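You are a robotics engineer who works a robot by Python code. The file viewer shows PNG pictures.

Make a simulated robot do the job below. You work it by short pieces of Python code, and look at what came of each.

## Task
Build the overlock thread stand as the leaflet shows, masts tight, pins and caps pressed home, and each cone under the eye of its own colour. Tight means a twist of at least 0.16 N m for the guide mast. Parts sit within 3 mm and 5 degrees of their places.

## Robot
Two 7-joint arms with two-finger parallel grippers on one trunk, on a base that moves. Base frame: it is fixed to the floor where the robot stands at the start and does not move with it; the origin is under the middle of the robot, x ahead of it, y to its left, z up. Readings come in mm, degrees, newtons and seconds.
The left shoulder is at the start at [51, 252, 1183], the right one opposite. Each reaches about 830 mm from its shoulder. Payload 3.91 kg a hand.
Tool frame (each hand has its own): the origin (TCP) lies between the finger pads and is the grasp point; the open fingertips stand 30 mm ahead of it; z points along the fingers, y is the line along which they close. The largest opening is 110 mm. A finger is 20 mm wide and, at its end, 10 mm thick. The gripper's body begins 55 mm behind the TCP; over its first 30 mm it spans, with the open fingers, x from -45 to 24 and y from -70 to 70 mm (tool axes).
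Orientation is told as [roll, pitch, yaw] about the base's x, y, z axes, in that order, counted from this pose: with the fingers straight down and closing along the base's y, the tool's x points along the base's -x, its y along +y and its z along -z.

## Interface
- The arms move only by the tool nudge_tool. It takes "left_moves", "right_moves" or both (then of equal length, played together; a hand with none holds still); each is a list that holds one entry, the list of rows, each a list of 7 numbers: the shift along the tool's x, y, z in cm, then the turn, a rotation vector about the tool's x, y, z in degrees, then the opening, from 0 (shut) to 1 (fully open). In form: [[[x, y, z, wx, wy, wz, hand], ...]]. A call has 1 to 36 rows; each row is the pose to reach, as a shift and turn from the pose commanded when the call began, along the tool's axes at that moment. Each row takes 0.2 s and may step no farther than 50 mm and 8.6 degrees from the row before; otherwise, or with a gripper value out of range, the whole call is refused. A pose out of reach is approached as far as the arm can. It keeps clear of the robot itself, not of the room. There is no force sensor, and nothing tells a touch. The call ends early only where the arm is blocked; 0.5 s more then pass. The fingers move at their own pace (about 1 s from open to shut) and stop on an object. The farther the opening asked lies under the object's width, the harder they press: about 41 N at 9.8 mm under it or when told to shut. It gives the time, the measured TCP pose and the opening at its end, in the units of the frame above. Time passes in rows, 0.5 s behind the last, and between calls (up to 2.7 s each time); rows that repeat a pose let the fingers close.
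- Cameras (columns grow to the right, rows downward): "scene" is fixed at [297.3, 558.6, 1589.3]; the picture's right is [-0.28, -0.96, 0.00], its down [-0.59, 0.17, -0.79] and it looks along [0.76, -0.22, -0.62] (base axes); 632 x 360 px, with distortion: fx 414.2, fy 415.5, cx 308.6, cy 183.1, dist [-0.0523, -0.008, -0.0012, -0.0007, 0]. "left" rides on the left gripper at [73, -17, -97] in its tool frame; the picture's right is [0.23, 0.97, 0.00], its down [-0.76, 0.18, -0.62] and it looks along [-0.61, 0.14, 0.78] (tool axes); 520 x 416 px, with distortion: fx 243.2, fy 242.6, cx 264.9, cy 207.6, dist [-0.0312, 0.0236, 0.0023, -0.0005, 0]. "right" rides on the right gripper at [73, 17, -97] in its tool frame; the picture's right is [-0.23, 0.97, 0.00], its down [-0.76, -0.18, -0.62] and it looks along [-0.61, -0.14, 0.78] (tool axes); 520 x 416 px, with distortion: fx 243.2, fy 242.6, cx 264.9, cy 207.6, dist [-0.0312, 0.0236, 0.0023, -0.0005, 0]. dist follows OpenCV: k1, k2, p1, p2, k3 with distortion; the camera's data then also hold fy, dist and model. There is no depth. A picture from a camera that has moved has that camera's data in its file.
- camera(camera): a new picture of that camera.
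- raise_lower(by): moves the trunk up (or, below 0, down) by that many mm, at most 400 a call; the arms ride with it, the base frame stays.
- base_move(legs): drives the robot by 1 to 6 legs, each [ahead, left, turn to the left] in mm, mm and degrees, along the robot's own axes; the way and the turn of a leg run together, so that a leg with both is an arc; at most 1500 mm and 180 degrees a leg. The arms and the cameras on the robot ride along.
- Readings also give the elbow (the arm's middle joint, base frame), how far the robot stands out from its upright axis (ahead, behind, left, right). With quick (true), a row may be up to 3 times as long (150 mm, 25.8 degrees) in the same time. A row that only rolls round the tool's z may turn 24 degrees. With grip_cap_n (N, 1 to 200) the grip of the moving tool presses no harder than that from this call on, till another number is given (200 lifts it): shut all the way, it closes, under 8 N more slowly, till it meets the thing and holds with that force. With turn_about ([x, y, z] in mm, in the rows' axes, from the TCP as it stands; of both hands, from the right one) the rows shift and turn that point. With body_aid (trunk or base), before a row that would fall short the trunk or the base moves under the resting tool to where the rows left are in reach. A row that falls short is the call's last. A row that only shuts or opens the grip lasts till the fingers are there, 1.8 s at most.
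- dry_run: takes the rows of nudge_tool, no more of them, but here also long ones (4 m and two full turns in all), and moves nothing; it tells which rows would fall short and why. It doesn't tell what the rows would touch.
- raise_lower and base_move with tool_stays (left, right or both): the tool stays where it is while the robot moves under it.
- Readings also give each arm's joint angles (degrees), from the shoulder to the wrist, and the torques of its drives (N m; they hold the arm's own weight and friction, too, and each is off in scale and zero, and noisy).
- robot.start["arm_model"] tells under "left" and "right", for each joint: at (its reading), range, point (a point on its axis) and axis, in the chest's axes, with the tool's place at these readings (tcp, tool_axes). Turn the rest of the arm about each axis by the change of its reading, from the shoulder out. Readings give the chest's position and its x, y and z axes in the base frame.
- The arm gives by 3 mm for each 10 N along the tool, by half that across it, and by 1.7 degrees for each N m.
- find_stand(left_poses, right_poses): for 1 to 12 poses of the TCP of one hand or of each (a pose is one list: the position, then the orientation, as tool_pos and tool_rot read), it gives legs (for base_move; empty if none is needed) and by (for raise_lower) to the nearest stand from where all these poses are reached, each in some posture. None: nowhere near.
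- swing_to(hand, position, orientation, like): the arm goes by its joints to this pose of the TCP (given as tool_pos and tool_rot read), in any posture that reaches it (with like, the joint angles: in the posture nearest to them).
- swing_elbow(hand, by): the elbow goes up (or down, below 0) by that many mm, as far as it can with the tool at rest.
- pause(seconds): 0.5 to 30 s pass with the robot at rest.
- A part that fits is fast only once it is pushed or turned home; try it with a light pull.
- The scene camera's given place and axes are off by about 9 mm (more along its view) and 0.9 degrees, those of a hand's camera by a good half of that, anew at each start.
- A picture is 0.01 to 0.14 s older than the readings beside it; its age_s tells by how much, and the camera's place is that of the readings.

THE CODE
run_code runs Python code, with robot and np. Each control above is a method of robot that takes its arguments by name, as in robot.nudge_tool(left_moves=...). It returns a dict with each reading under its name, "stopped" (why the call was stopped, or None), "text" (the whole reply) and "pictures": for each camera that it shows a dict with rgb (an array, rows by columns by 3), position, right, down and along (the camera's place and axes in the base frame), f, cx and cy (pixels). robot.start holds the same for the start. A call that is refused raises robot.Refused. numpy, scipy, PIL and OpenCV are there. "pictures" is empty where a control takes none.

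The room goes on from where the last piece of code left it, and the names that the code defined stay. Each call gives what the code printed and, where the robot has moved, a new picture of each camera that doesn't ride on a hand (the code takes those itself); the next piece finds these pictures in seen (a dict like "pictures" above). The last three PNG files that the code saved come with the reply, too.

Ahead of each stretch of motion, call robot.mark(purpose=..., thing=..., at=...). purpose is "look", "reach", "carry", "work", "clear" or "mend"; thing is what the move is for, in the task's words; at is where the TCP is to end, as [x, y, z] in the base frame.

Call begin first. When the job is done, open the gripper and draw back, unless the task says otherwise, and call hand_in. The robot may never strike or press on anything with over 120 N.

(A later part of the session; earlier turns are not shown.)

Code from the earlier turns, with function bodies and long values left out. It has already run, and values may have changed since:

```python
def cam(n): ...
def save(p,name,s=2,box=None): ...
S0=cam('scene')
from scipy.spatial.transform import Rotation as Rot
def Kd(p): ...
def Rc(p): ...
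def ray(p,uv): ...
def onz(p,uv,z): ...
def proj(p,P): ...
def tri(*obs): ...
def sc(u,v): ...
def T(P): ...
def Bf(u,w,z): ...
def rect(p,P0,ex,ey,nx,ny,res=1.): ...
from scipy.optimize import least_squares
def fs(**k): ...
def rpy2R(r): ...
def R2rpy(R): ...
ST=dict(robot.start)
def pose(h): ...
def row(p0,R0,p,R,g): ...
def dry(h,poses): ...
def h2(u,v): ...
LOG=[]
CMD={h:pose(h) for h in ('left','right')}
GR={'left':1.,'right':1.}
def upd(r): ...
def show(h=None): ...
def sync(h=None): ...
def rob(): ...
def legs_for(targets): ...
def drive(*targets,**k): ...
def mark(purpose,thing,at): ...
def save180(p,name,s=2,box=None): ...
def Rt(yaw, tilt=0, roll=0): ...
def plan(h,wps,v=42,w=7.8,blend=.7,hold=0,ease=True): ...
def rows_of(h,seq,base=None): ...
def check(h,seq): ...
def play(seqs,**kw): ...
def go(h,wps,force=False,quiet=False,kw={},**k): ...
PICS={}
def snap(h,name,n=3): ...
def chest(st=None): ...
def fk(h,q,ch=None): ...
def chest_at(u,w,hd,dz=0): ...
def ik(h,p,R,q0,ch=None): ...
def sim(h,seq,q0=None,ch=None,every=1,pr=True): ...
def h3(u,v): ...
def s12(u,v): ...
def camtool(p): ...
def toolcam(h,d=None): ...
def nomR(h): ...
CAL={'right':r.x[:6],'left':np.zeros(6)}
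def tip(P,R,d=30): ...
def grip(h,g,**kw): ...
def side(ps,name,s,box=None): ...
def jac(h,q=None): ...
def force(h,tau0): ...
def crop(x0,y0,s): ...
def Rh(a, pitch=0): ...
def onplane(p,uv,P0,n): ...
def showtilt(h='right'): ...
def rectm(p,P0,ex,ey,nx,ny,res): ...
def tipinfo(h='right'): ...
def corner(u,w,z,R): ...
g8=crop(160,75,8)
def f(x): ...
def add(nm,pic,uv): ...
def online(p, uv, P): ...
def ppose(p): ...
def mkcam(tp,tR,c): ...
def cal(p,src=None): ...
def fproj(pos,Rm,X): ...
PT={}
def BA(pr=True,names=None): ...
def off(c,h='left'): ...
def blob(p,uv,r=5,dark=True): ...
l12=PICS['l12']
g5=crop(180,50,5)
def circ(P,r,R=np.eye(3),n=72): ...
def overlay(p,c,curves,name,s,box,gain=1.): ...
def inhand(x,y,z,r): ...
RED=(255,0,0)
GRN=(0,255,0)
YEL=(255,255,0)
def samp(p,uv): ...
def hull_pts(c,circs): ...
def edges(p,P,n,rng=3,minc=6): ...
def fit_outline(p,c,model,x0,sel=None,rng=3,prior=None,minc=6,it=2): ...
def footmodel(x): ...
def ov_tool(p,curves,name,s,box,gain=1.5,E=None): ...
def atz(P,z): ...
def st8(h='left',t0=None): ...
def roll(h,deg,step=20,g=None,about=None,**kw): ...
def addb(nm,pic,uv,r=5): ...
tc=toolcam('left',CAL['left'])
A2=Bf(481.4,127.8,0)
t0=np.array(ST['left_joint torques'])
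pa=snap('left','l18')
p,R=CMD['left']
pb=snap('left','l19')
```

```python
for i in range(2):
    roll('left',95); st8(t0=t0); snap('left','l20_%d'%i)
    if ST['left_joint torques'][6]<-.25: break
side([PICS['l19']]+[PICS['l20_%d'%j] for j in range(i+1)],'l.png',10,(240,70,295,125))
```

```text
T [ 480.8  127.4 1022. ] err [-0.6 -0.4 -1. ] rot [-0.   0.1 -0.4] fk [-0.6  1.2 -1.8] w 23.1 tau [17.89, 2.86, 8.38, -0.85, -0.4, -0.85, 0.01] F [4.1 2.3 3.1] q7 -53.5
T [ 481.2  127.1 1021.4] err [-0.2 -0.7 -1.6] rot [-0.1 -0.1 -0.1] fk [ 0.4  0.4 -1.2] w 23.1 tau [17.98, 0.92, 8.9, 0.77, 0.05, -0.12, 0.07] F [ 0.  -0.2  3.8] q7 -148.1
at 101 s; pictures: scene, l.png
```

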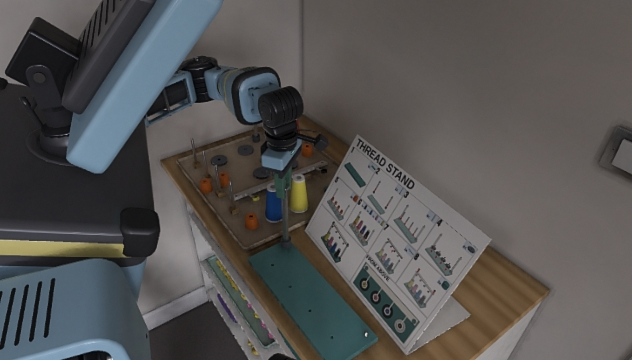

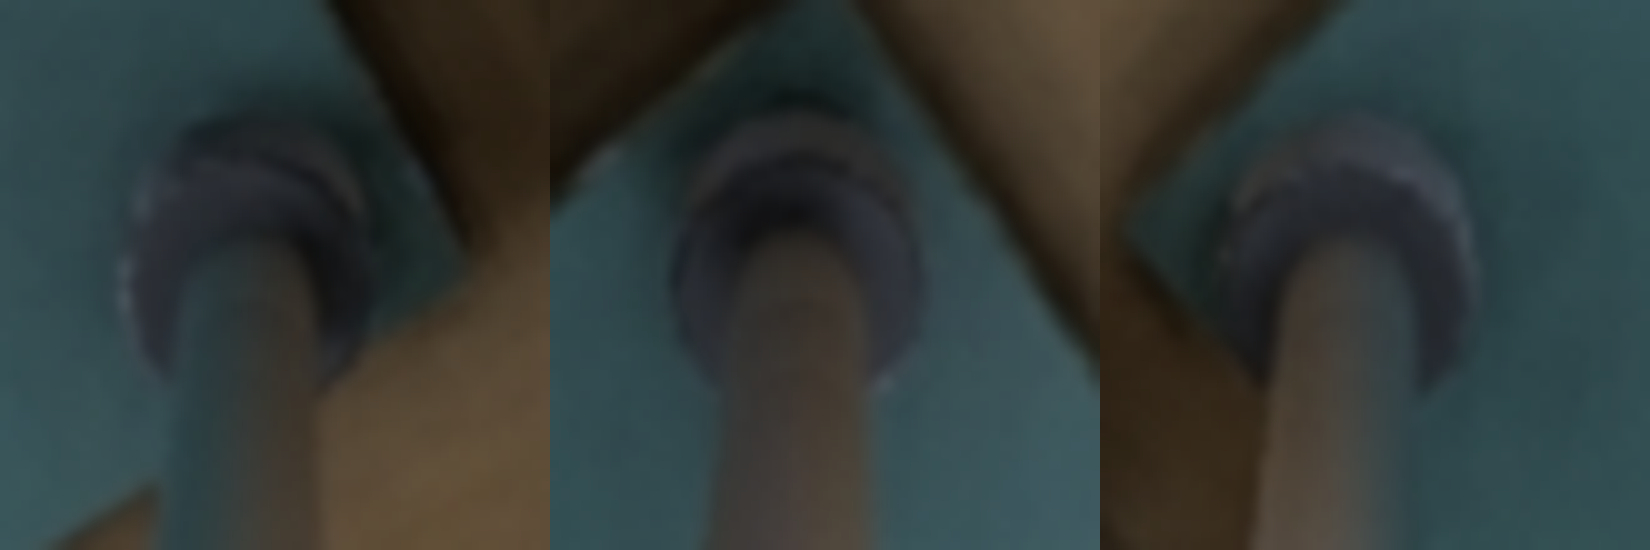

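```python
p,R=CMD['left']; A2=Bf(481.0,127.8,0)
play({'left':[(atz(A2,1021),R,0),(atz(A2,1021),R,.33)]})
roll('left',-300,step=23); st8(); t0=np.array(ST['left_joint torques'])
pa=snap('left','l21')
play({'left':[CMD['left']+(0,)]},grip_cap_n=22)
for i in range(3):
    roll('left',100); st8(t0=t0); snap('left','l22_%d'%i)
    if ST['left_joint torques'][6]<-.15: break
side([PICS['l18'],PICS['l21']]+[PICS['l22_%d'%j] for j in range(i+1)],'l.png',5,(230,70,300,220))
```

```text
T [ 480.4  128.8 1020.6] err [-0.6  1.  -0.4] rot [ 0.3 -0.3 -0.1] fk [-0.2  0.7  0.3] w 35.7 tau [16.68, 0.98, 8.03, 0.37, -0.07, -0.08, 0.08] F  q7 151.8
T [ 480.7  128.5 1020.1] err [-0.3  0.7 -0.9] rot [0.2 0.1 0. ] fk [ 0.2 -0.9 -1. ] w 23.2 tau [18.13, 0.86, 8.93, 0.25, -0.03, -0.19, 0.17] F [ 0.5 -0.2  3.6] q7 51.6
T [ 481.5  127.  1019.8] err [ 0.5 -0.8 -1.2] rot [-0.  -0.1 -0.1] fk [ 1.  -0.8 -0.5] w 23.2 tau [18.31, 0.96, 9.2, 0.33, 0.01, -0.23, 0.07] F [ 0.7 -0.4  4.4] q7 -48.1
T [ 481.5  127.1 1019.5] err [ 0.5 -0.7 -1.5] rot [-0.1 -0.2 -0.1] fk [-0.   0.4 -1.6] w 23.2 tau [20.6, 1.07, 10.58, 0.52, 0.27, -0.54, 0.13] F [ 2.2 -1.9 10.6] q7 -148.1
at 112 s; pictures: scene, l.png
```

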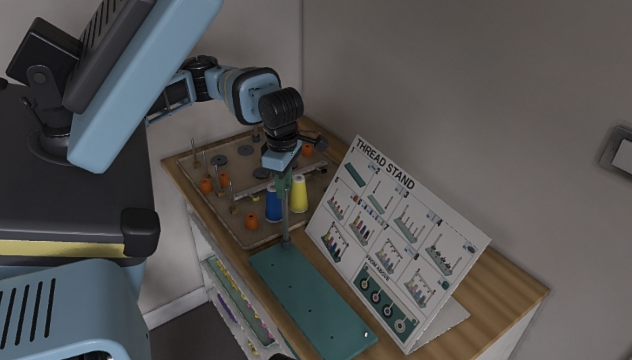

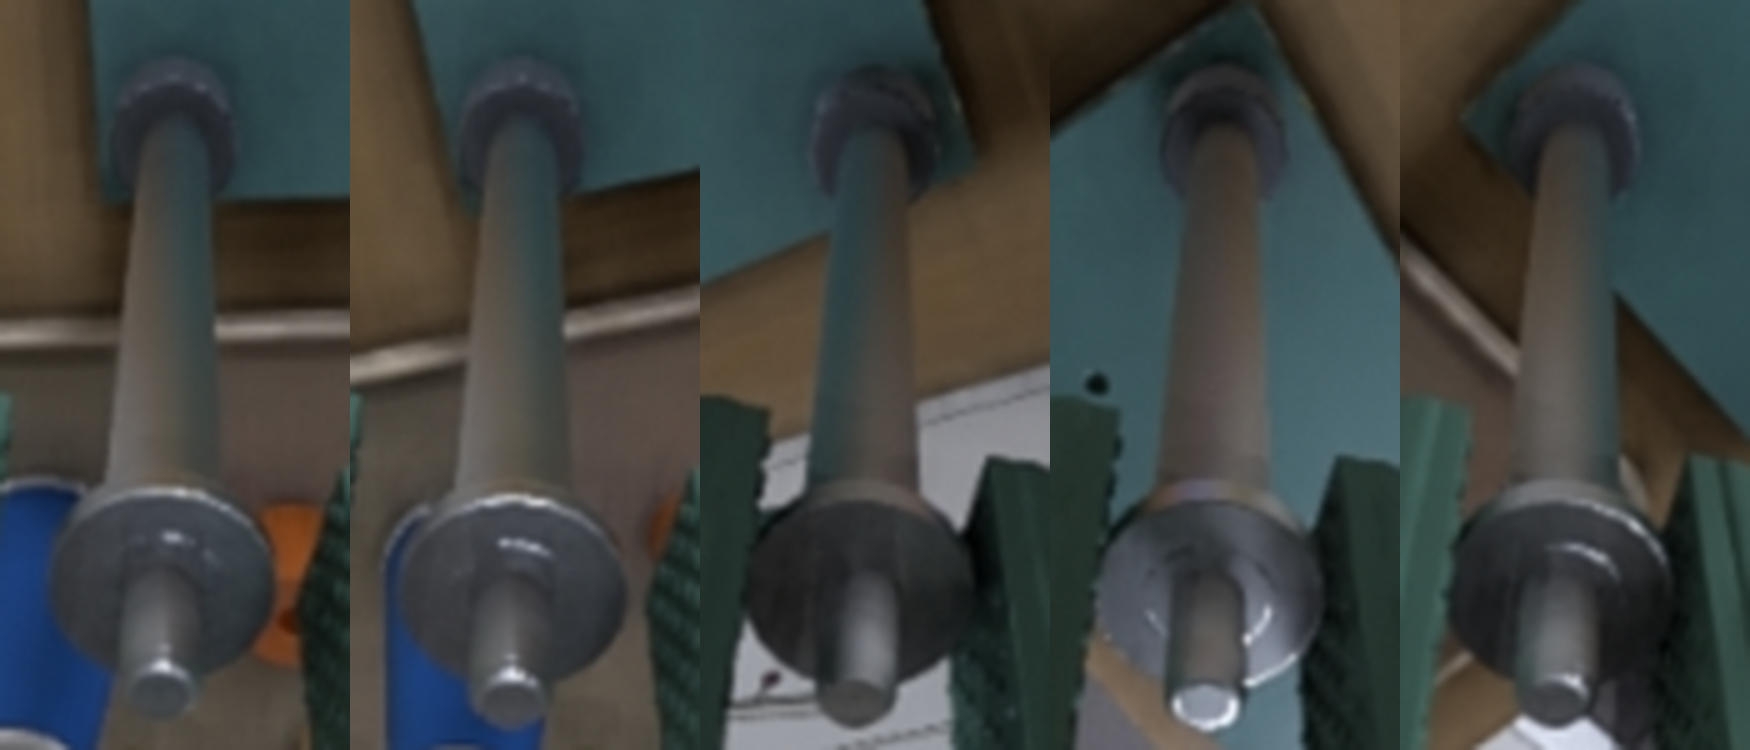

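```python
p,R=CMD['left']
play({'left':[(atz(A2,1019),R,0),(atz(A2,1019),R,.33)]})
roll('left',-310,step=23); st8(); t0=np.array(ST['left_joint torques'])
pa=snap('left','l23')
p,R=CMD['left']
play({'left':[(p,R,0),(p-[0,0,1.5],R,0)]},grip_cap_n=22)
for i in range(3):
    roll('left',105); st8(t0=t0); snap('left','l24_%d'%i)
    if ST['left_joint torques'][6]<-.15: break
side([PICS['l21'],PICS['l23']]+[PICS['l24_%d'%j] for j in range(i+1)],'l.png',5,(230,70,300,220))
```

```text
T [ 481.5  127.4 1017.9] err [ 0.5 -0.4 -1.1] rot [-0.   0.1 -0. ] fk [ 0.6 -0.7 -0.6] w 36.1 tau [16.42, 0.41, 8.23, 0.2, 0.03, -0.18, 0.21] F  q7 161.9
T [ 480.7  128.1 1019.1] err [-0.3  0.3  1.6] rot [ 0.   0.2 -0.4] fk [-1.5  0.6  0.4] w 22.9 tau [15.12, 0.37, 6.81, -0.13, -0.04, -0.17, 0.03] F [-0.1  0.4 -4. ] q7 56.2
T [ 480.8  127.7 1018.7] err [-0.2 -0.1  1.2] rot [ 0.2  0.1 -0.3] fk [ 0.2 -1.   1.1] w 22.9 tau [15.75, 2.01, 6.76, -0.26, -0.27, -0.38, 0.07] F [ 1.5  1.6 -3.2] q7 -48.6
T [ 481.5  127.1 1017.3] err [ 0.5 -0.7 -0.2] rot [ 0.   0.  -0.2] fk [-0.4 -0.4  0.6] w 22.9 tau [16.42, 0.88, 7.74, 0.71, -0.17, -0.34, 0.12] F [ 0.9  0.8 -0.7] q7 -153.3
at 122 s; pictures: scene, l.png
```

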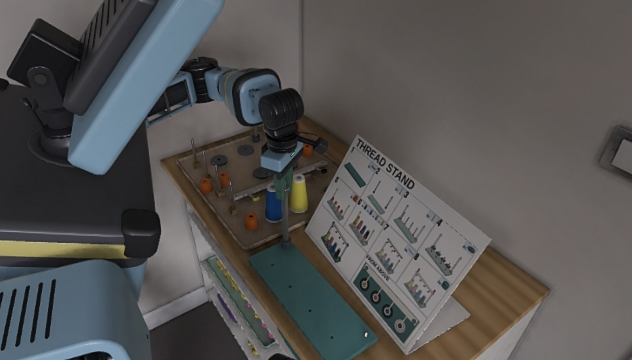

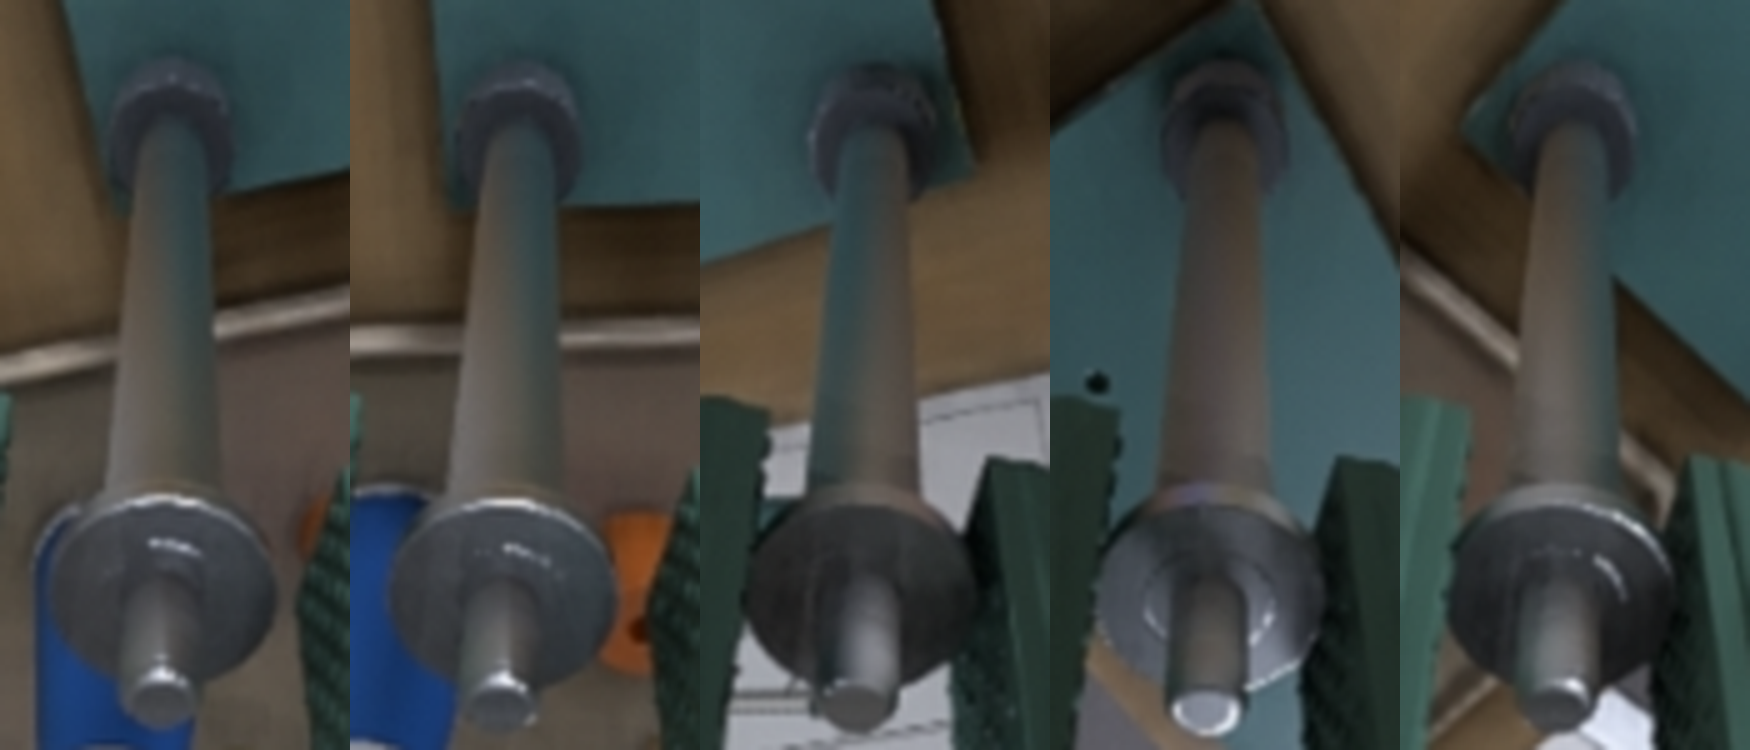

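```python
s=snap('scene','s24',10); sr=snap('right','r25',3)
for q in (PICS['s14'],s): q['rgb2']=q['rgb']
a_=dict(PICS['s14']);b_=dict(s); a_['rgb']=a_['rgb']*2; b_['rgb']=b_['rgb']*2
side([a_,b_],'s.png',22,(268,225,304,262))
def collar_fit(nm,z0=14):
    p=PICS[nm]; tc=toolcam('left',CAL['left'])
    x,e,E=fit_outline(p,tc,lambda x:[circ([x[0],x[1],z0],12),circ([x[0],x[1],z0+.01],12)],[0,0],sel=lambda P,n:(n[:,1]>-.3)&(n[:,1]<.8),rng=4)
    return x,e,len(E)
with np.printoptions(precision=2):
    for nm in ('l10','l18','l21','l23'): print(nm,collar_fit(nm),T(ppose(PICS[nm])[0]))
save(sr,'r.png',2)
```

```text
l10 (array([0.88, 0.21]), 0.1710161344410711, 41) [ 570.56  324.22 1006.63]
l18 (array([-1.67,  0.46]), 0.12176064200418166, 42) [ 481.16  128.54 1022.71]
l21 (array([-2.73,  0.87]), 0.12527709562834102, 40) [ 480.03  128.93 1020.99]
l23 (array([-1.56, -0.49]), 0.37025372212849295, 27) [ 480.83  127.85 1018.63]
at 122 s; pictures: s.png, r.png
```

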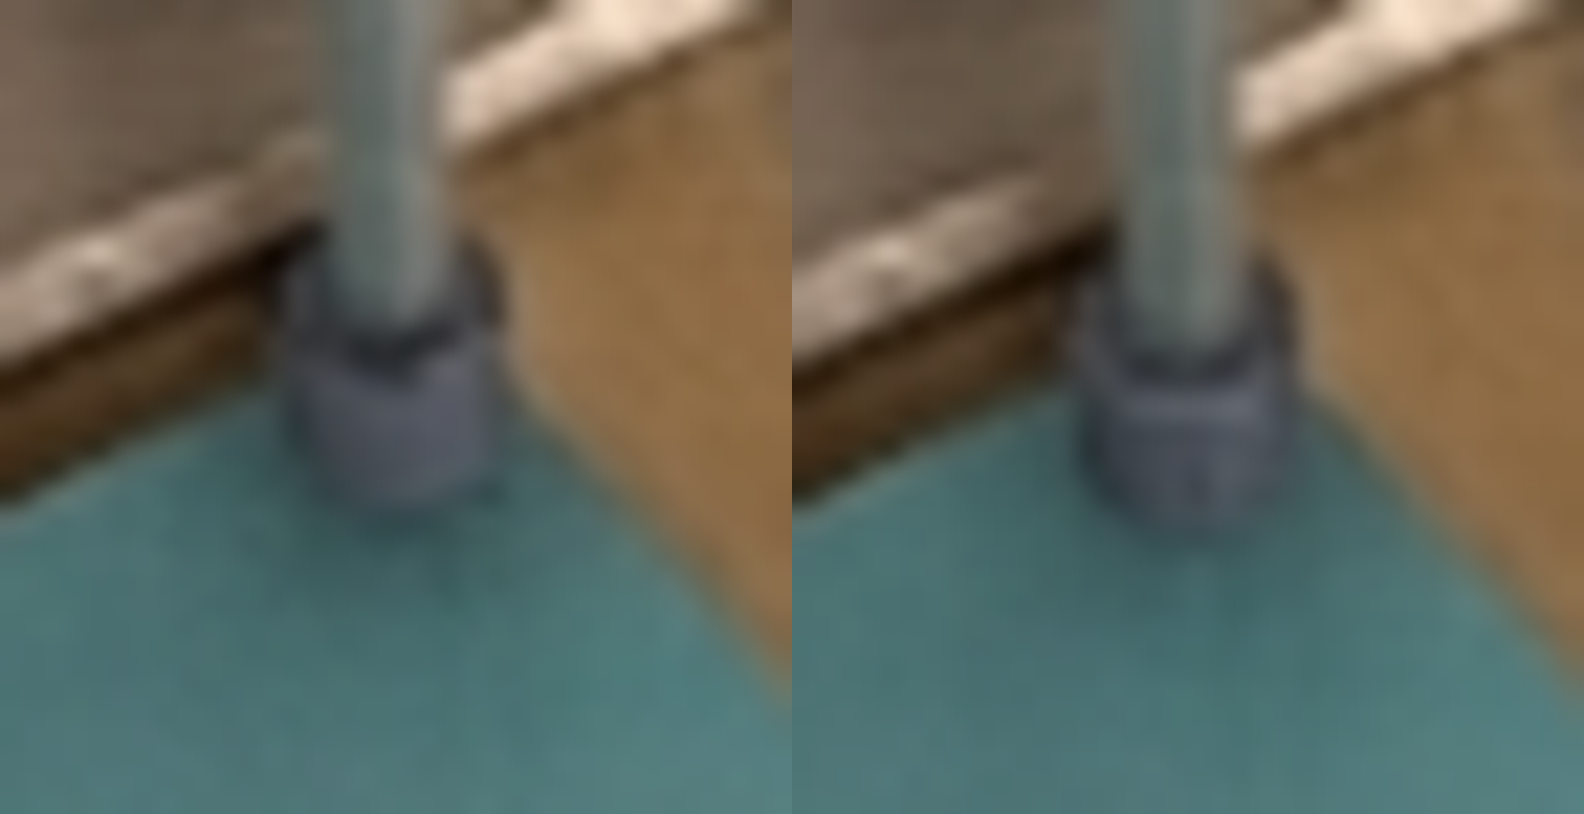

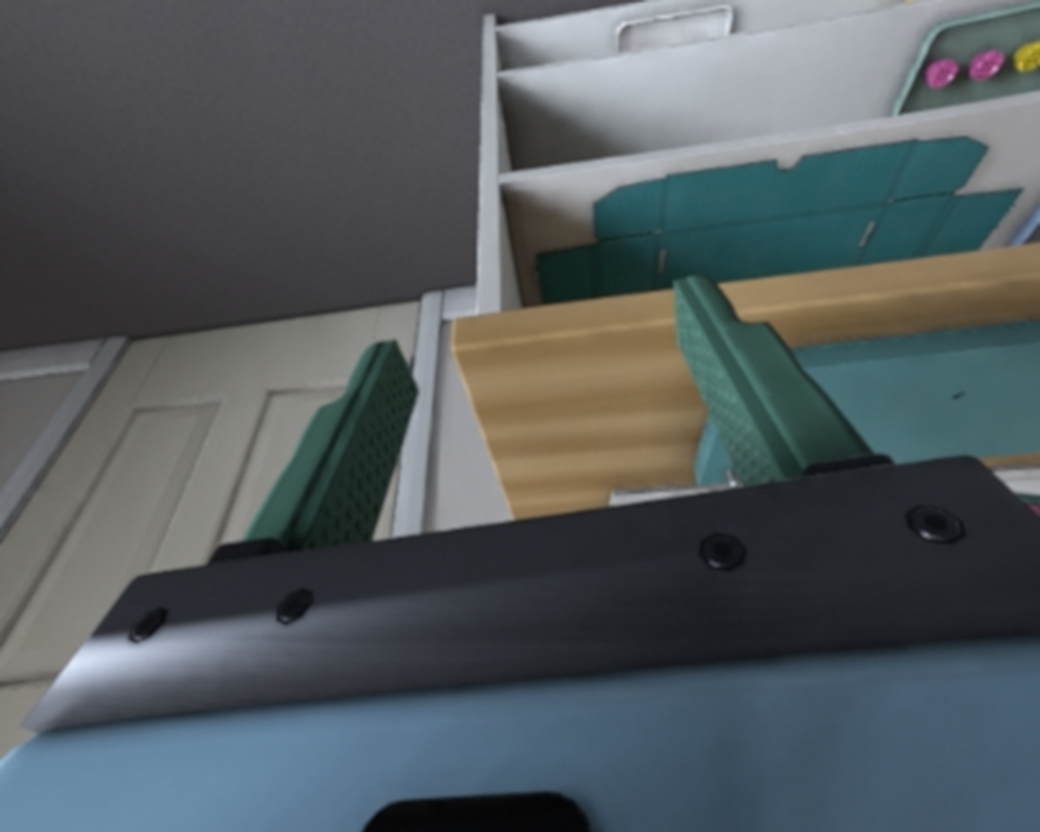

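```python
SC=PICS['s24']
known=[(n,blob(SC,proj(SC,PT[n])[0]+np.array(o),3)) for n,o in (('h1',(0,0)),('h2',(0,0)),('h3',(0,0)),('h4',(0,0)))]
print([(n,np.array(uv),proj(SC,PT[n])[0]) for n,uv in known])
known+=[('blue',g8(905,893)),('yellow',g8(1108,822)),('hold1',g8(728,1132)),('hold2',g8(500,800)),('hold3',g8(360,852)),('disc1',g8(815,778)),('disc2',g8(1036,706)),('barF',g8(608,968)),('leafc',sc(870,257)),('barB',g8(1300,700)),('hold4',g8(1177,570))]
def scam(p,x):
    q=dict(p); Rr=Rot.from_rotvec(x[3:],degrees=True).as_matrix()@Rc(S0); q.update(position=np.array(S0['position'])+x[:3],right=Rr[:,0],down=Rr[:,1],along=Rr[:,2]); return q
wt=np.array([3]*4+[1]*11)[:,None]
r=least_squares(lambda x:np.r_[((proj(scam(SC,x),[PT[n] for n,_ in known])-np.array([uv for _,uv in known]))*wt/.5).ravel(),x[:3]/7,x[3:]/.6],np.zeros(6)); XS=r.x
with np.printoptions(precision=2): print(XS,r.fun[:30]*.5/np.repeat(wt,2))
cs=scam(SC,XS); A2=Bf(481.1,127.8,0)
overlay(SC,cs,[(circ(atz(A2,816.7),13.5),RED),(circ(atz(A2,816.7+26),13.5),GRN),(np.linspace(atz(A2,816),atz(A2,900),80),YEL)],'s.png',30,(268,225,304,262),2)
```

```text
[('h1', array([331.4, 337. ]), array([333.2, 337.8])), ('h2', array([309.5, 310.4]), array([311. , 311.5])), ('h3', array([289.8, 286.3]), array([290.8, 287.1])), ('h4', array([272. , 264.5]), array([272.8, 265.5]))]
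[-9.52  3.35  1.03 -0.53 -0.21  0.25] [-0.07 -0.27  0.1   0.12 -0.08  0.05 -0.    0.34 -0.11  0.09  0.07 -0.58 -0.08 -0.22  0.23 -0.23  0.45 -0.41 -0.3  -0.   -0.01 -0.13 -0.21  0.05  0.55 -0.5
 -0.12  0.07  0.14 -0.24]
at 122 s; pictures: s.png
```

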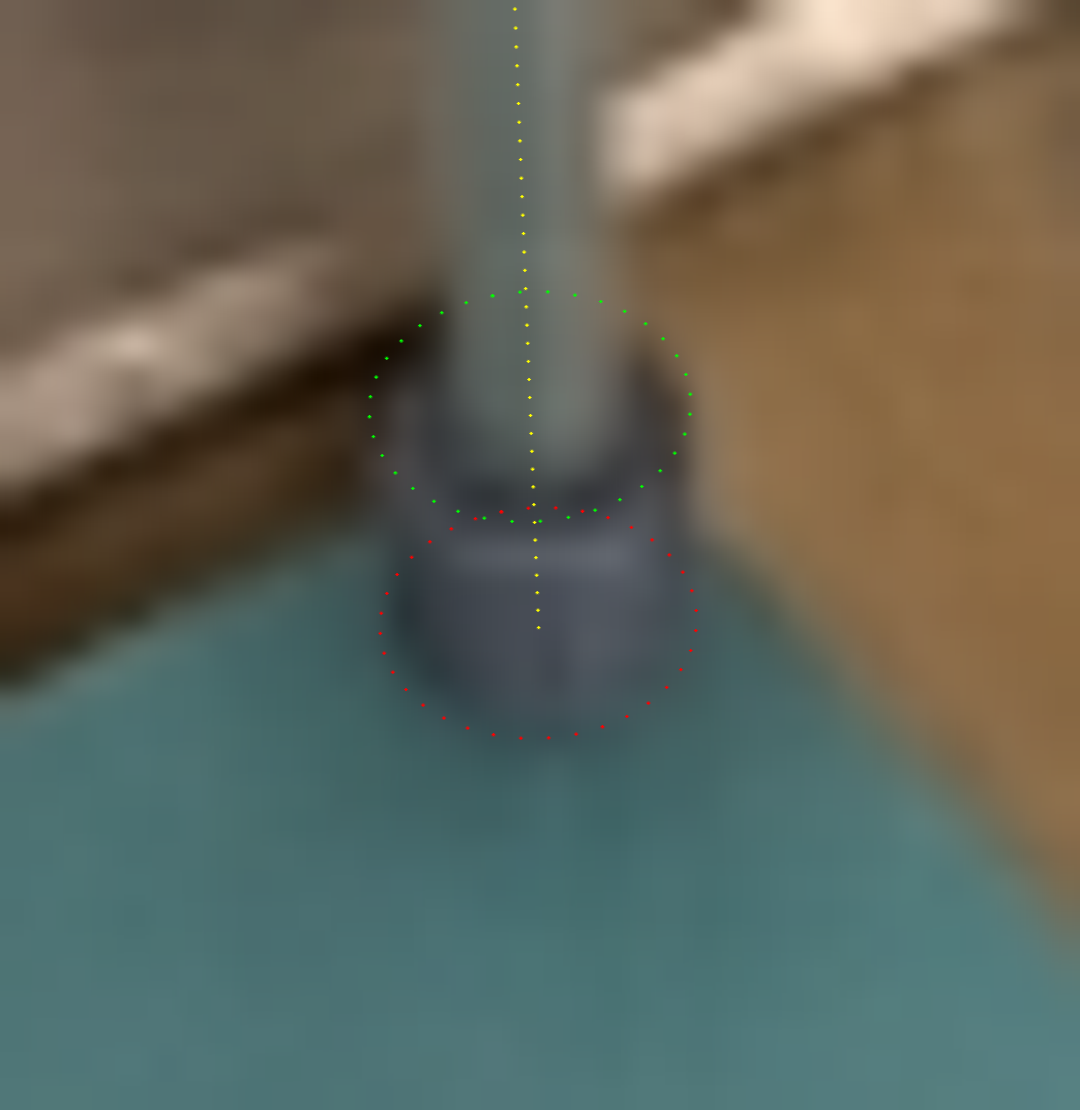

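```python
p,R=CMD['left']
play({'left':[(atz(A2,1018.5),R,0),(atz(A2,1018.5),R,.33)]})
roll('left',-315,step=23); st8(); t0=np.array(ST['left_joint torques'])
pa=snap('left','l25')
p,R=CMD['left']
play({'left':[(p,R,0),(p-[0,0,1.],R,0)]},grip_cap_n=22)
for i in range(3):
    roll('left',105); st8(t0=t0); snap('left','l26_%d'%i)
    if ST['left_joint torques'][6]<-.12: break
side([PICS['l23'],PICS['l25']]+[PICS['l26_%d'%j] for j in range(i+1)],'l.png',5,(230,70,300,220))
```

```text
T [ 481.9  129.  1018.6] err [0.8 1.2 0.1] rot [-0.   0.1  0.2] fk [0.5 0.1 0.5] w 36.1 tau [16.35, 0.65, 7.97, 0.4, 0.01, 0.03, 0.11] F  q7 161.8
T [ 480.3  128.1 1017.8] err [-0.8  0.3  0.3] rot [-0.2  0.  -0. ] fk [-0.4 -0.3  0.5] w 23.2 tau [14.61, 1.01, 6.78, 0.95, 0.38, -0.47, 0.09] F [ 2.4 -2.1 -2.9] q7 56.9
T [ 480.7  127.6 1018.7] err [-0.4 -0.2  1.2] rot [-0.3 -0.1  0.2] fk [-0.2  1.3  1.7] w 23.2 tau [15.03, 0.91, 6.53, 1.53, 0.34, -0.43, -0.05] F [ 2.2 -2.1 -2.6] q7 -47.9
T [ 480.5  127.  1018.4] err [-0.6 -0.8  0.9] rot [-0.2  0.1  0.1] fk [-0.7  0.2  1.1] w 23.3 tau [16.37, 1.35, 8.23, 0.59, -0.07, -0.12, -0.08] F [0.9 0.3 0.5] q7 -153.0
at 132 s; pictures: scene, l.png
```

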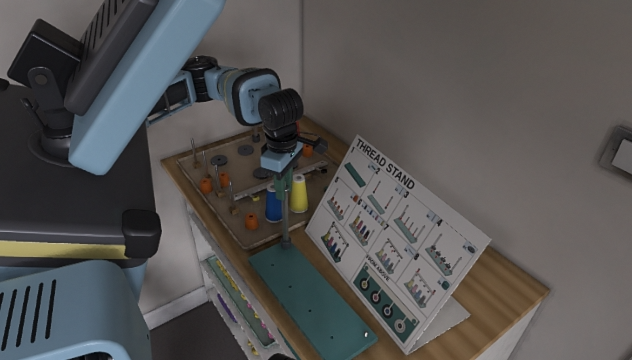

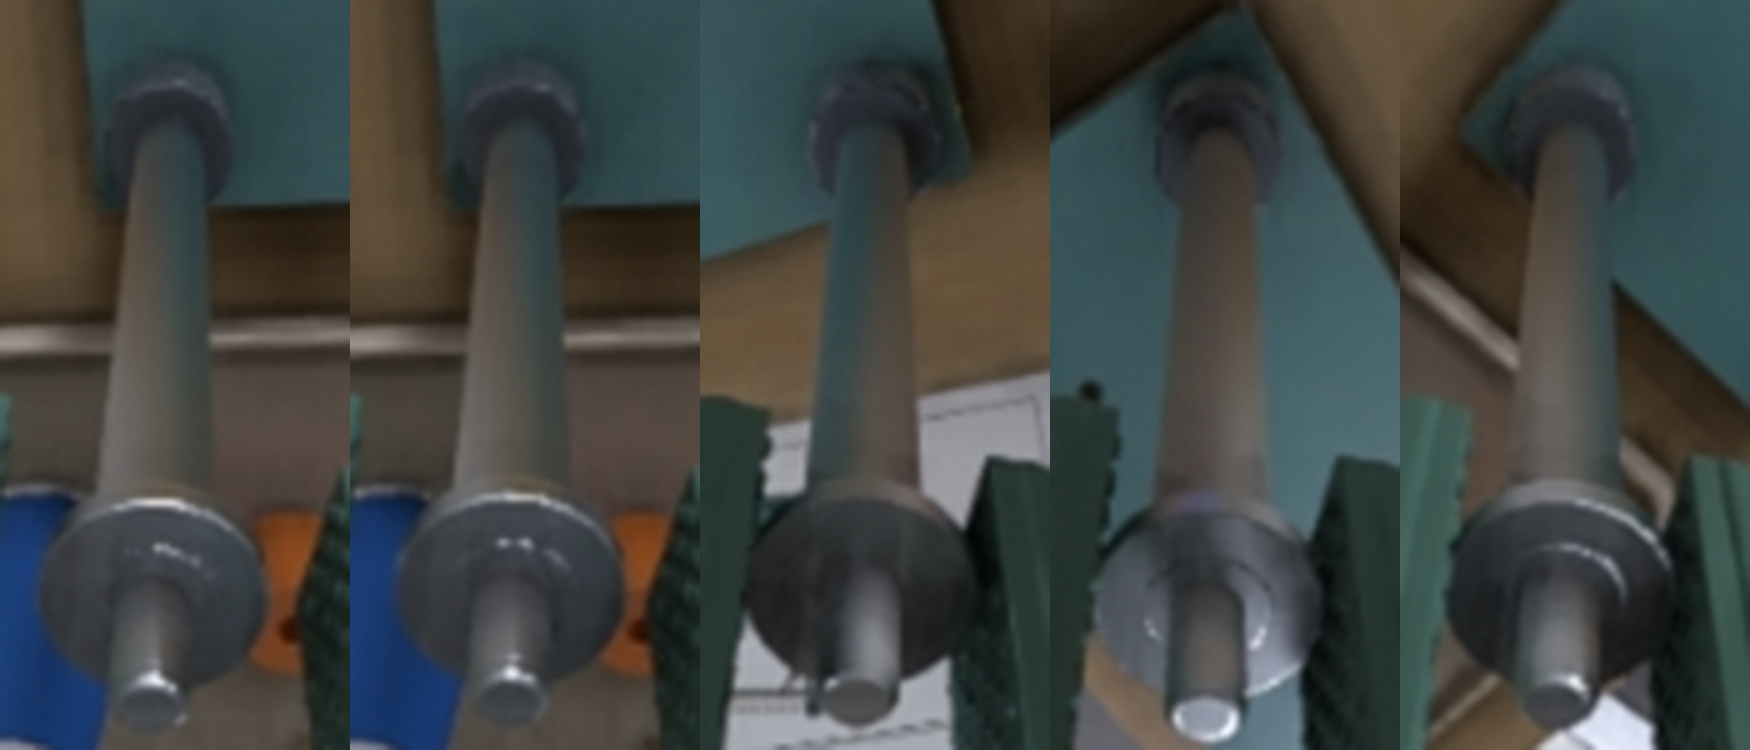

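```python
p,R=CMD['left']
play({'left':[(p,R,0),(p,R,0)]},grip_cap_n=200); st8(t0=t0)
roll('left',16,step=8); st8(t0=t0)
print([cam_['left_joint torques'][6] for cam_ in [robot.camera(camera='left') for i in range(6)] if 'left_joint torques' in cam_])
print([l['left_joint torques'][6] for l in LOG[-30:]])
```

```text
T [ 480.5  127.1 1018.4] err [-0.6 -0.7  0.9] rot [-0.2  0.1  0.1] fk [-0.6  0.5  1.1] w 22.8 tau [16.89, 0.24, 7.87, 0.33, 0.02, -0.05, 0.03] F [ 0.3 -0.1  0.8] q7 -153.0
T [ 480.4  127.2 1018.4] err [-0.7 -0.6  0.9] rot [-0.1  0.1  0.1] fk [-0.4  0.5  0.6] w 22.6 tau [16.7, 0.21, 8.65, 0.52, 0.0, -0.06, -0.09] F [ 0.2 -0.1  1.5] q7 -168.9
[]
[0.09, 0.05, 0.16, 0.01, 0.09, 0.04, 0.05, -0.01, 0.01, 0.07, 0.16, 0.08, 0.12, 0.17, 0.07, 0.13, 0.14, 0.21, 0.01, 0.03, 0.07, 0.12, 0.15, 0.11, 0.12, 0.09, -0.05, -0.08, 0.03, -0.09]
at 133 s; pictures: scene
```

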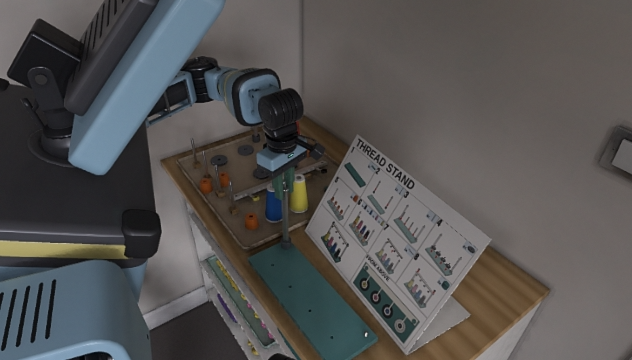

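```python
p,R=CMD['left']
play({'left':[(p,R,.33)]})
roll('left',-120,step=23); st8(); t0=np.array(ST['left_joint torques'])
pa=snap('left','l27'); sa=snap('scene','s27',10)
grip('left',0)
for i in range(3):
    roll('left',30,step=15); st8(t0=t0); snap('left','l28_%d'%i)
    if ST['left_joint torques'][6]<-.3: break
sb=snap('scene','s28',10)
a_=dict(sa);b_=dict(sb); a_['rgb']=a_['rgb']*2; b_['rgb']=b_['rgb']*2; d_=dict(sa); d_['rgb']=128+(sa['rgb']-sb['rgb'])*8
side([a_,b_,d_],'s.png',16,(268,225,304,262))
```

```text
T [ 480.6  127.2 1018.8] err [-0.5 -0.6  1.3] rot [-0.1 -0.   0.1] fk [-0.2  1.   1.7] w 36.5 tau [16.2, 0.47, 8.31, 0.53, 0.11, -0.13, 0.09] F  q7 -49.1
left T [ 480.3  127.4 1018.8] rpy [  0.2   0.1 152.7] w 22.8 err(T) [-0.8 -0.4  1.3] rot [-0.2  0.   0.1] elb [ 783.6   79.2 1175.1] q [108.5  44.2 -81.6 116.8  90.4 -96.4 -49.1]
T [ 482.3  127.3 1017.6] err [ 1.2 -0.5  0.1] rot [-0.1  0.   0.2] fk [-1.   0.2  1.4] w 22.8 tau [16.27, 0.53, 7.75, 0.5, 0.07, -0.2, -0.04] F [ 0.4  0.2 -0.6] q7 -78.7
T [ 482.3  127.8 1017.6] err [ 1.2 -0.   0.1] rot [-0.   0.1  0.6] fk [-1.   0.5  1.8] w 22.8 tau [16.59, 0.7, 7.6, 0.6, 0.18, -0.19, -0.27] F [ 0.4 -0.3 -0.1] q7 -108.5
T [ 482.8  127.4 1017.7] err [ 1.7 -0.4  0.2] rot [-0.1  0.   0.6] fk [-0.2  0.4  1.4] w 22.8 tau [15.98, 0.29, 8.21, -0.03, 0.14, -0.13, -0.32] F [-0.1 -0.  -0.5] q7 -138.4
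at 139 s; pictures: scene, s.png
```

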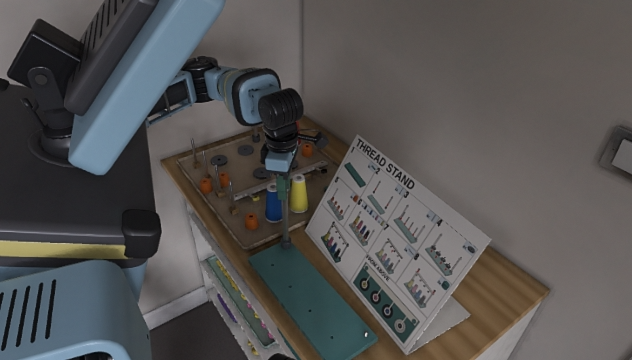

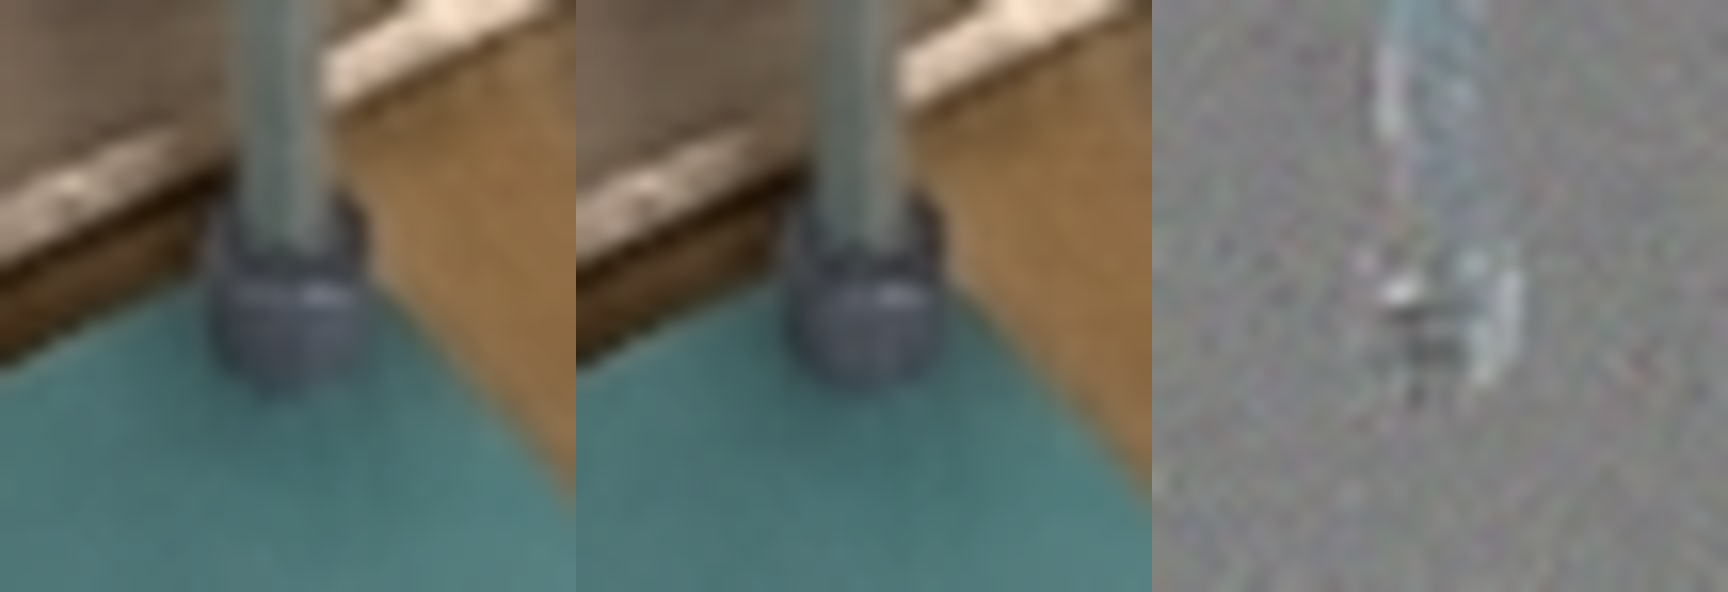

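```python
c17=cal(PICS['l17']); c16=cal(PICS['l16']); c12=cal(PICS['l12'])
for nm,c_,q in [('kneeA',c17,h2(912,153)),('kneeB',c17,h2(722,258)),('knee16',c16,h2(170,176)),('foot16',c16,h2(306,75)),('hip',c17,h2(880,530))]:
    print(nm,[T(onz(c_,q,z)) for z in (30,400,500,600,750)])
for k in ('l20_0','l20_1','l24_2'): pass
side([PICS['l20_1'],PICS['l20_0']],'l.png',1.7)
cs=scam(SC,XS)
for nm,q,z in [('mast1 collar',(740,143),993),('mast1 top',(741,103),1009),('black top',(910,272),909),('red top',(1062,338),909),('pink top',(905,381),909),('pin1',(254,513),912),('pin2',(347,622),912),('pin3',(449,733),912),('pin4',(565,858),912),('disc4',(685,595),811),('disc3',(473,678),811)]:
    print(nm,T(onz(cs,g8(*q),z)))
```

```text
kneeA [array([ 103.3, -543.2,   30. ]), array([ 213.1, -300.8,  400. ]), array([ 242.8, -235.3,  500. ]), array([ 272.5, -169.8,  600. ]), array([317. , -71.6, 750. ])]
kneeB [array([ 476.2, -419.2,   30. ]), array([ 459.1, -219. ,  400. ]), array([ 454.4, -164.9,  500. ]), array([ 449.8, -110.8,  600. ]), array([442.8, -29.7, 750. ])]
knee16 [array([  29.7, -497.3,   30. ]), array([ 205.3, -293.2,  400. ]), array([ 252.8, -238. ,  500. ]), array([ 300.3, -182.9,  600. ]), array([ 371.5, -100.1,  750. ])]
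foot16 [array([ 317.9, -257.2,   30. ]), array([ 395.5, -134.8,  400. ]), array([ 416.4, -101.7,  500. ]), array([437.4, -68.6, 600. ]), array([468.8, -19. , 750. ])]
hip [array([  748.3, -1648.4,    30. ]), array([  638.5, -1029.6,   400. ]), array([ 608.8, -862.4,  500. ]), array([ 579.1, -695.2,  600. ]), array([ 534.6, -444.4,  750. ])]
mast1 collar [978.4 317.  993. ]
mast1 top [ 980.7  320.1 1009. ]
black top [982.6 396.7 909. ]
red top [895.4 419.5 909. ]
pink top [901.  345.5 909. ]
pin1 [949.9  80.5 912. ]
pin2 [857.9  79.7 912. ]
pin3 [771.5  81.1 912. ]
pin4 [683.   82.8 912. ]
disc4 [947.  257.9 811. ]
disc3 [940.5 155.5 811. ]
at 139 s; pictures: l.png
```

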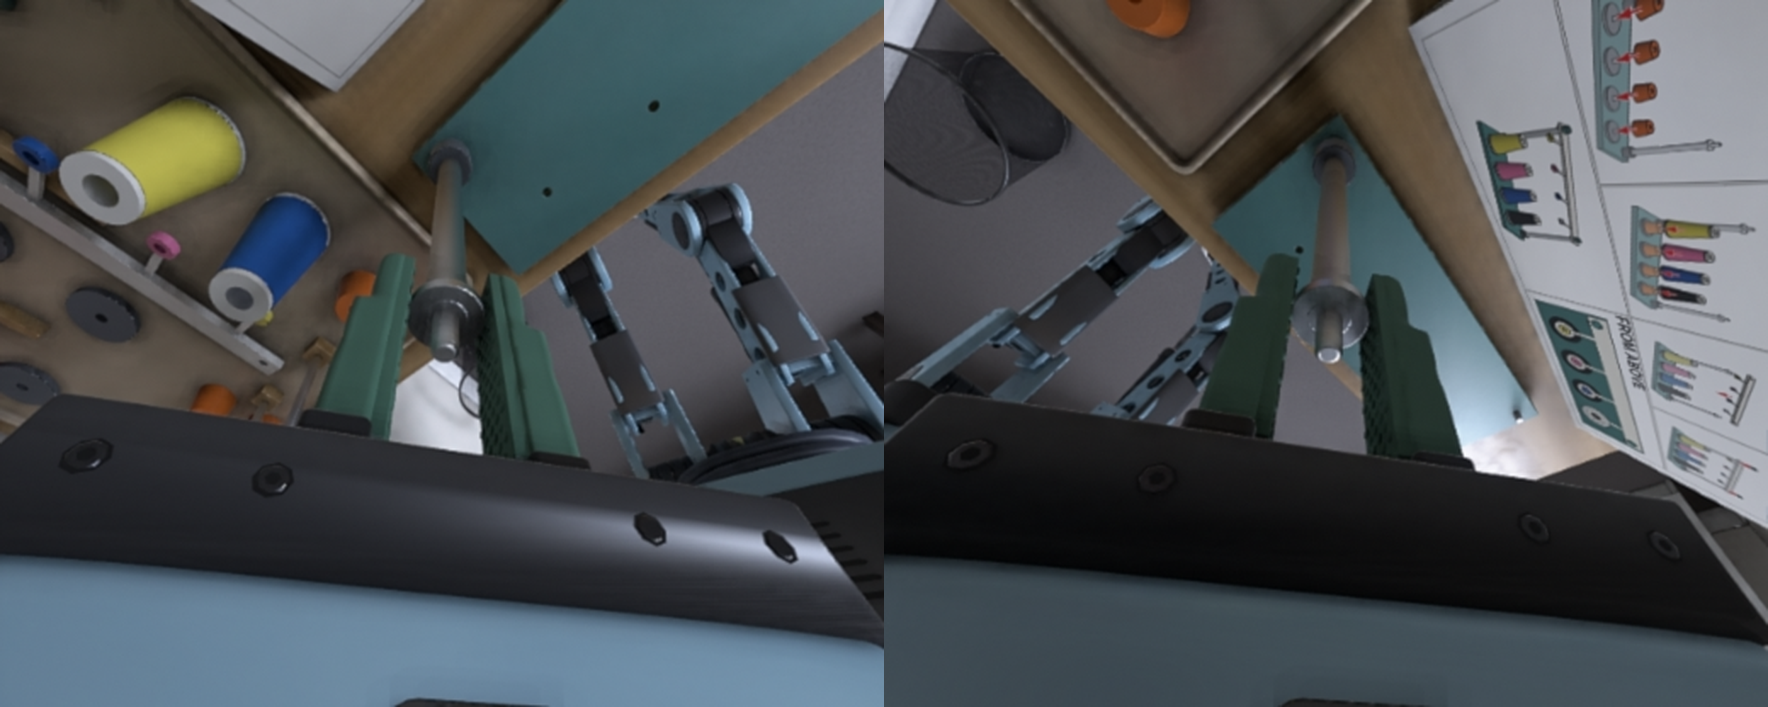

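```python
p,R=CMD['left']
mark('clear','guide mast',atz(p,1085))
play({'left':[(p,R,.42),(p+[0,0,22],R,.45),(p+[0,0,52],R,.5),(p+[0,0,67],R,.5)]})
roll('left',-207,step=23); st8()
mark('reach','second guide mast',Bf(980,319,1010))
drive((445,-297,-85.8))
wl=[(Bf(700,250,1085),Rt(25),.5),(Bf(960,312,1072),Rt(75),.5),(Bf(979,319,1056),Rt(78),.5)]
seq=plan('left',wl); _=sim('left',seq,every=3); print(check('left',seq))
pr,Rr=CMD['right']
sr=plan('right',[(Bf(10,-170,860),Rt(-5,10))],v=15); _=sim('right',sr,every=3); print(check('right',sr))
```

```text
T [ 482.   128.5 1084.8] err [0.9 0.7 0.3] rot [-0.1  0.1 -0. ] fk [-0.6  1.   0.3] w 54.7 tau [17.43, -0.73, 7.76, -1.16, 0.01, -0.03, 0.04] F  q7 67.0
legs [[31.2 38.9  0. ]]
robot [ 442.5 -294.8] heading -85.8 chest [ 436.1 -264.3 1192.2] pitch 1.6 out [478.0, 280.0, 525.0, 565.0] travel [-443.0, 71.0] t 144.2
left T [ 511.7  168.3 1084. ] rpy [ -0.1   0.  -90.7] w 54.7 err(T) [0. 0. 0.] rot [0. 0. 0.] elb [ 812.5  115.7 1236.3] q [123.1  43.7 -87.6 114.4 101.8 -95.8  66.7]
right T [ 84.  -42.9 904.5] rpy [  0.  -14.8 -65.5] w 78.9 err(T) [0. 0. 0.] rot [0. 0. 0.] elb [ -49.  -336.5  947.4] q [  22.5   45.7   -8.6  142.9   48.2 -106.7   24. ]
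0 [ 527.9  175.3 1084.1] e 0.0 elb [ 827.2  109.9 1235.3] wr [ 528.2  175.4 1274.1] [123.1  46.4 -87.9 114.3 101.5 -96.1  67.7]
3 [ 625.1  217.5 1084.6] e 0.0 elb [ 891.    68.6 1225.6] wr [ 625.2  217.5 1274.6] [123.8  59.5 -89.3 110.7  99.7 -98.2  73.7]
6 [ 727.7  256.2 1083.5] e 0.0 elb [ 930.2   30.5 1216.2] wr [ 727.8  256.2 1273.5] [ 124.3   69.1  -90.5  101.6   96.7 -100.1   77.8]
9 [ 846.2  284.9 1077.7] e 0.0 elb [ 952.8    1.4 1208.3] wr [ 846.2  284.9 1267.7] [ 124.4   75.5  -91.5   87.1   92.6 -100.9   79.4]
12 [ 961.9  313.8 1063.8] e 0.0 elb [ 947.7    9.1 1207.2] wr [ 961.9  313.8 1253.8] [123.3  74.  -92.8  62.7  89.  -98.8  78. ]
13 [ 979.  319. 1056.] e 0.0 elb [ 943.4   15.  1206.3] wr [ 979.  319. 1246.] [122.3  72.8 -93.2  57.4  88.9 -97.5  76.9]
every row is in reach
0 [ 80.6 -48.7 902.5] e 0.0 elb [ -49.3 -344.1  951.7] wr [  76.1  -96.3 1086.4] [  20.6   46.3   -7.3  143.3   48.2 -106.    23.9]
3 [ 60.4 -83.3 890.3] e 6.2 elb [ -38.2 -389.9  952. ] wr [  54.2 -121.4 1073.3] [   9.    45.5    3.3  144.    48.  -104.4   19.8]
6 [  40.3 -118.   878.2] e 11.0 elb [   5.2 -428.7  931.6] wr [  31.8 -149.1 1059.9] [  -0.1   36.9   15.3  144.    45.1 -107.2    9.9]
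9 [  20.1 -152.7  866.1] e 10.6 elb [  60.8 -454.2  911.8] wr [  12.9 -181.4 1048.2] [  -5.2   26.2   25.9  144.    41.3 -110.5   -1.9]
11 [  10. -170.  860.] e 8.4 elb [  90.1 -460.2  903.1] wr [   5.3 -198.6 1043.3] [  -6.5   20.6   30.9  144.    39.1 -112.1   -8.2]
right hand would fall short: row 3, 4, 5, 6, 7, 8, 9, 10, 11, 12 (row 3: joint 4 at its end (1 is at the shoulder); short by 15.0 mm and 1.0 degrees; the last pose is in reach with the trunk moved by 50.0 mm; with body_aid the robot looks for a place from which the rows are in reach)
at 144 s; pictures: scene
```

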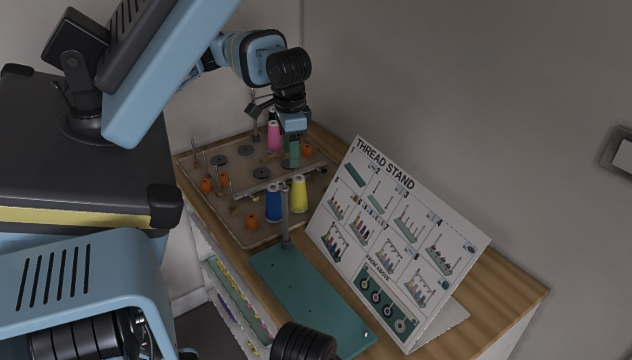

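```python
sr=plan('right',[(Bf(-25,-65,885),Rt(6,15))],v=12); _=sim('right',sr,every=4); c_=check('right',sr); print(c_)
assert 'every' in c_
play({'left':seq,'right':sr}); show()
p=snap('left','m1'); save(p,'l.png',3); save(p,'l2.png',10,(200,100,310,220))
```

```text
0 [ 78.5 -44.  903.5] e 0.0 elb [ -50.2 -340.7  952.1] wr [  73.5  -92.3 1087.3] [  21.5   46.3   -7.4  142.5   48.6 -105.7   23.1]
4 [ 34.9 -52.8 895.7] e 0.0 elb [ -59.5 -375.8  969.9] wr [  29.9 -101.4 1079.4] [ 13.   49.9   2.9 139.   52.2 -99.6  15.8]
8 [ -8.7 -61.7 887.9] e 0.0 elb [ -60.8 -402.   981.4] wr [ -13.8 -110.5 1071.6] [  5.8  51.2  12.3 134.3  55.3 -95.2   7.6]
10 [-25. -65. 885.] e 0.0 elb [ -60.3 -409.3  984.3] wr [ -30.1 -113.9 1068.6] [  3.7  51.3  15.4 132.3  56.3 -94.    4.5]
every row is in reach
left T [ 979.7  318.6 1056.3] rpy [-0.1  0.1  6.7] w 54.7 err(T) [ 0.7 -0.4  0.3] rot [-0.1  0.1  0.1] elb [ 944.1   14.4 1205. ] q [118.8  72.7 -88.6  57.3  87.2 -98.2  76.9]
right T [-25.5 -64.5 885. ] rpy [  0.  -14.9 -65.5] w 78.9 err(T) [-0.5  0.5  0. ] rot [ 0.1  0.  -0.1] elb [ -78.6 -414.2 1006.6] q [  1.5  56.4  13.8 132.1  58.1 -89.2   7.8]
at 147 s; pictures: scene, l.png, l2.png
```

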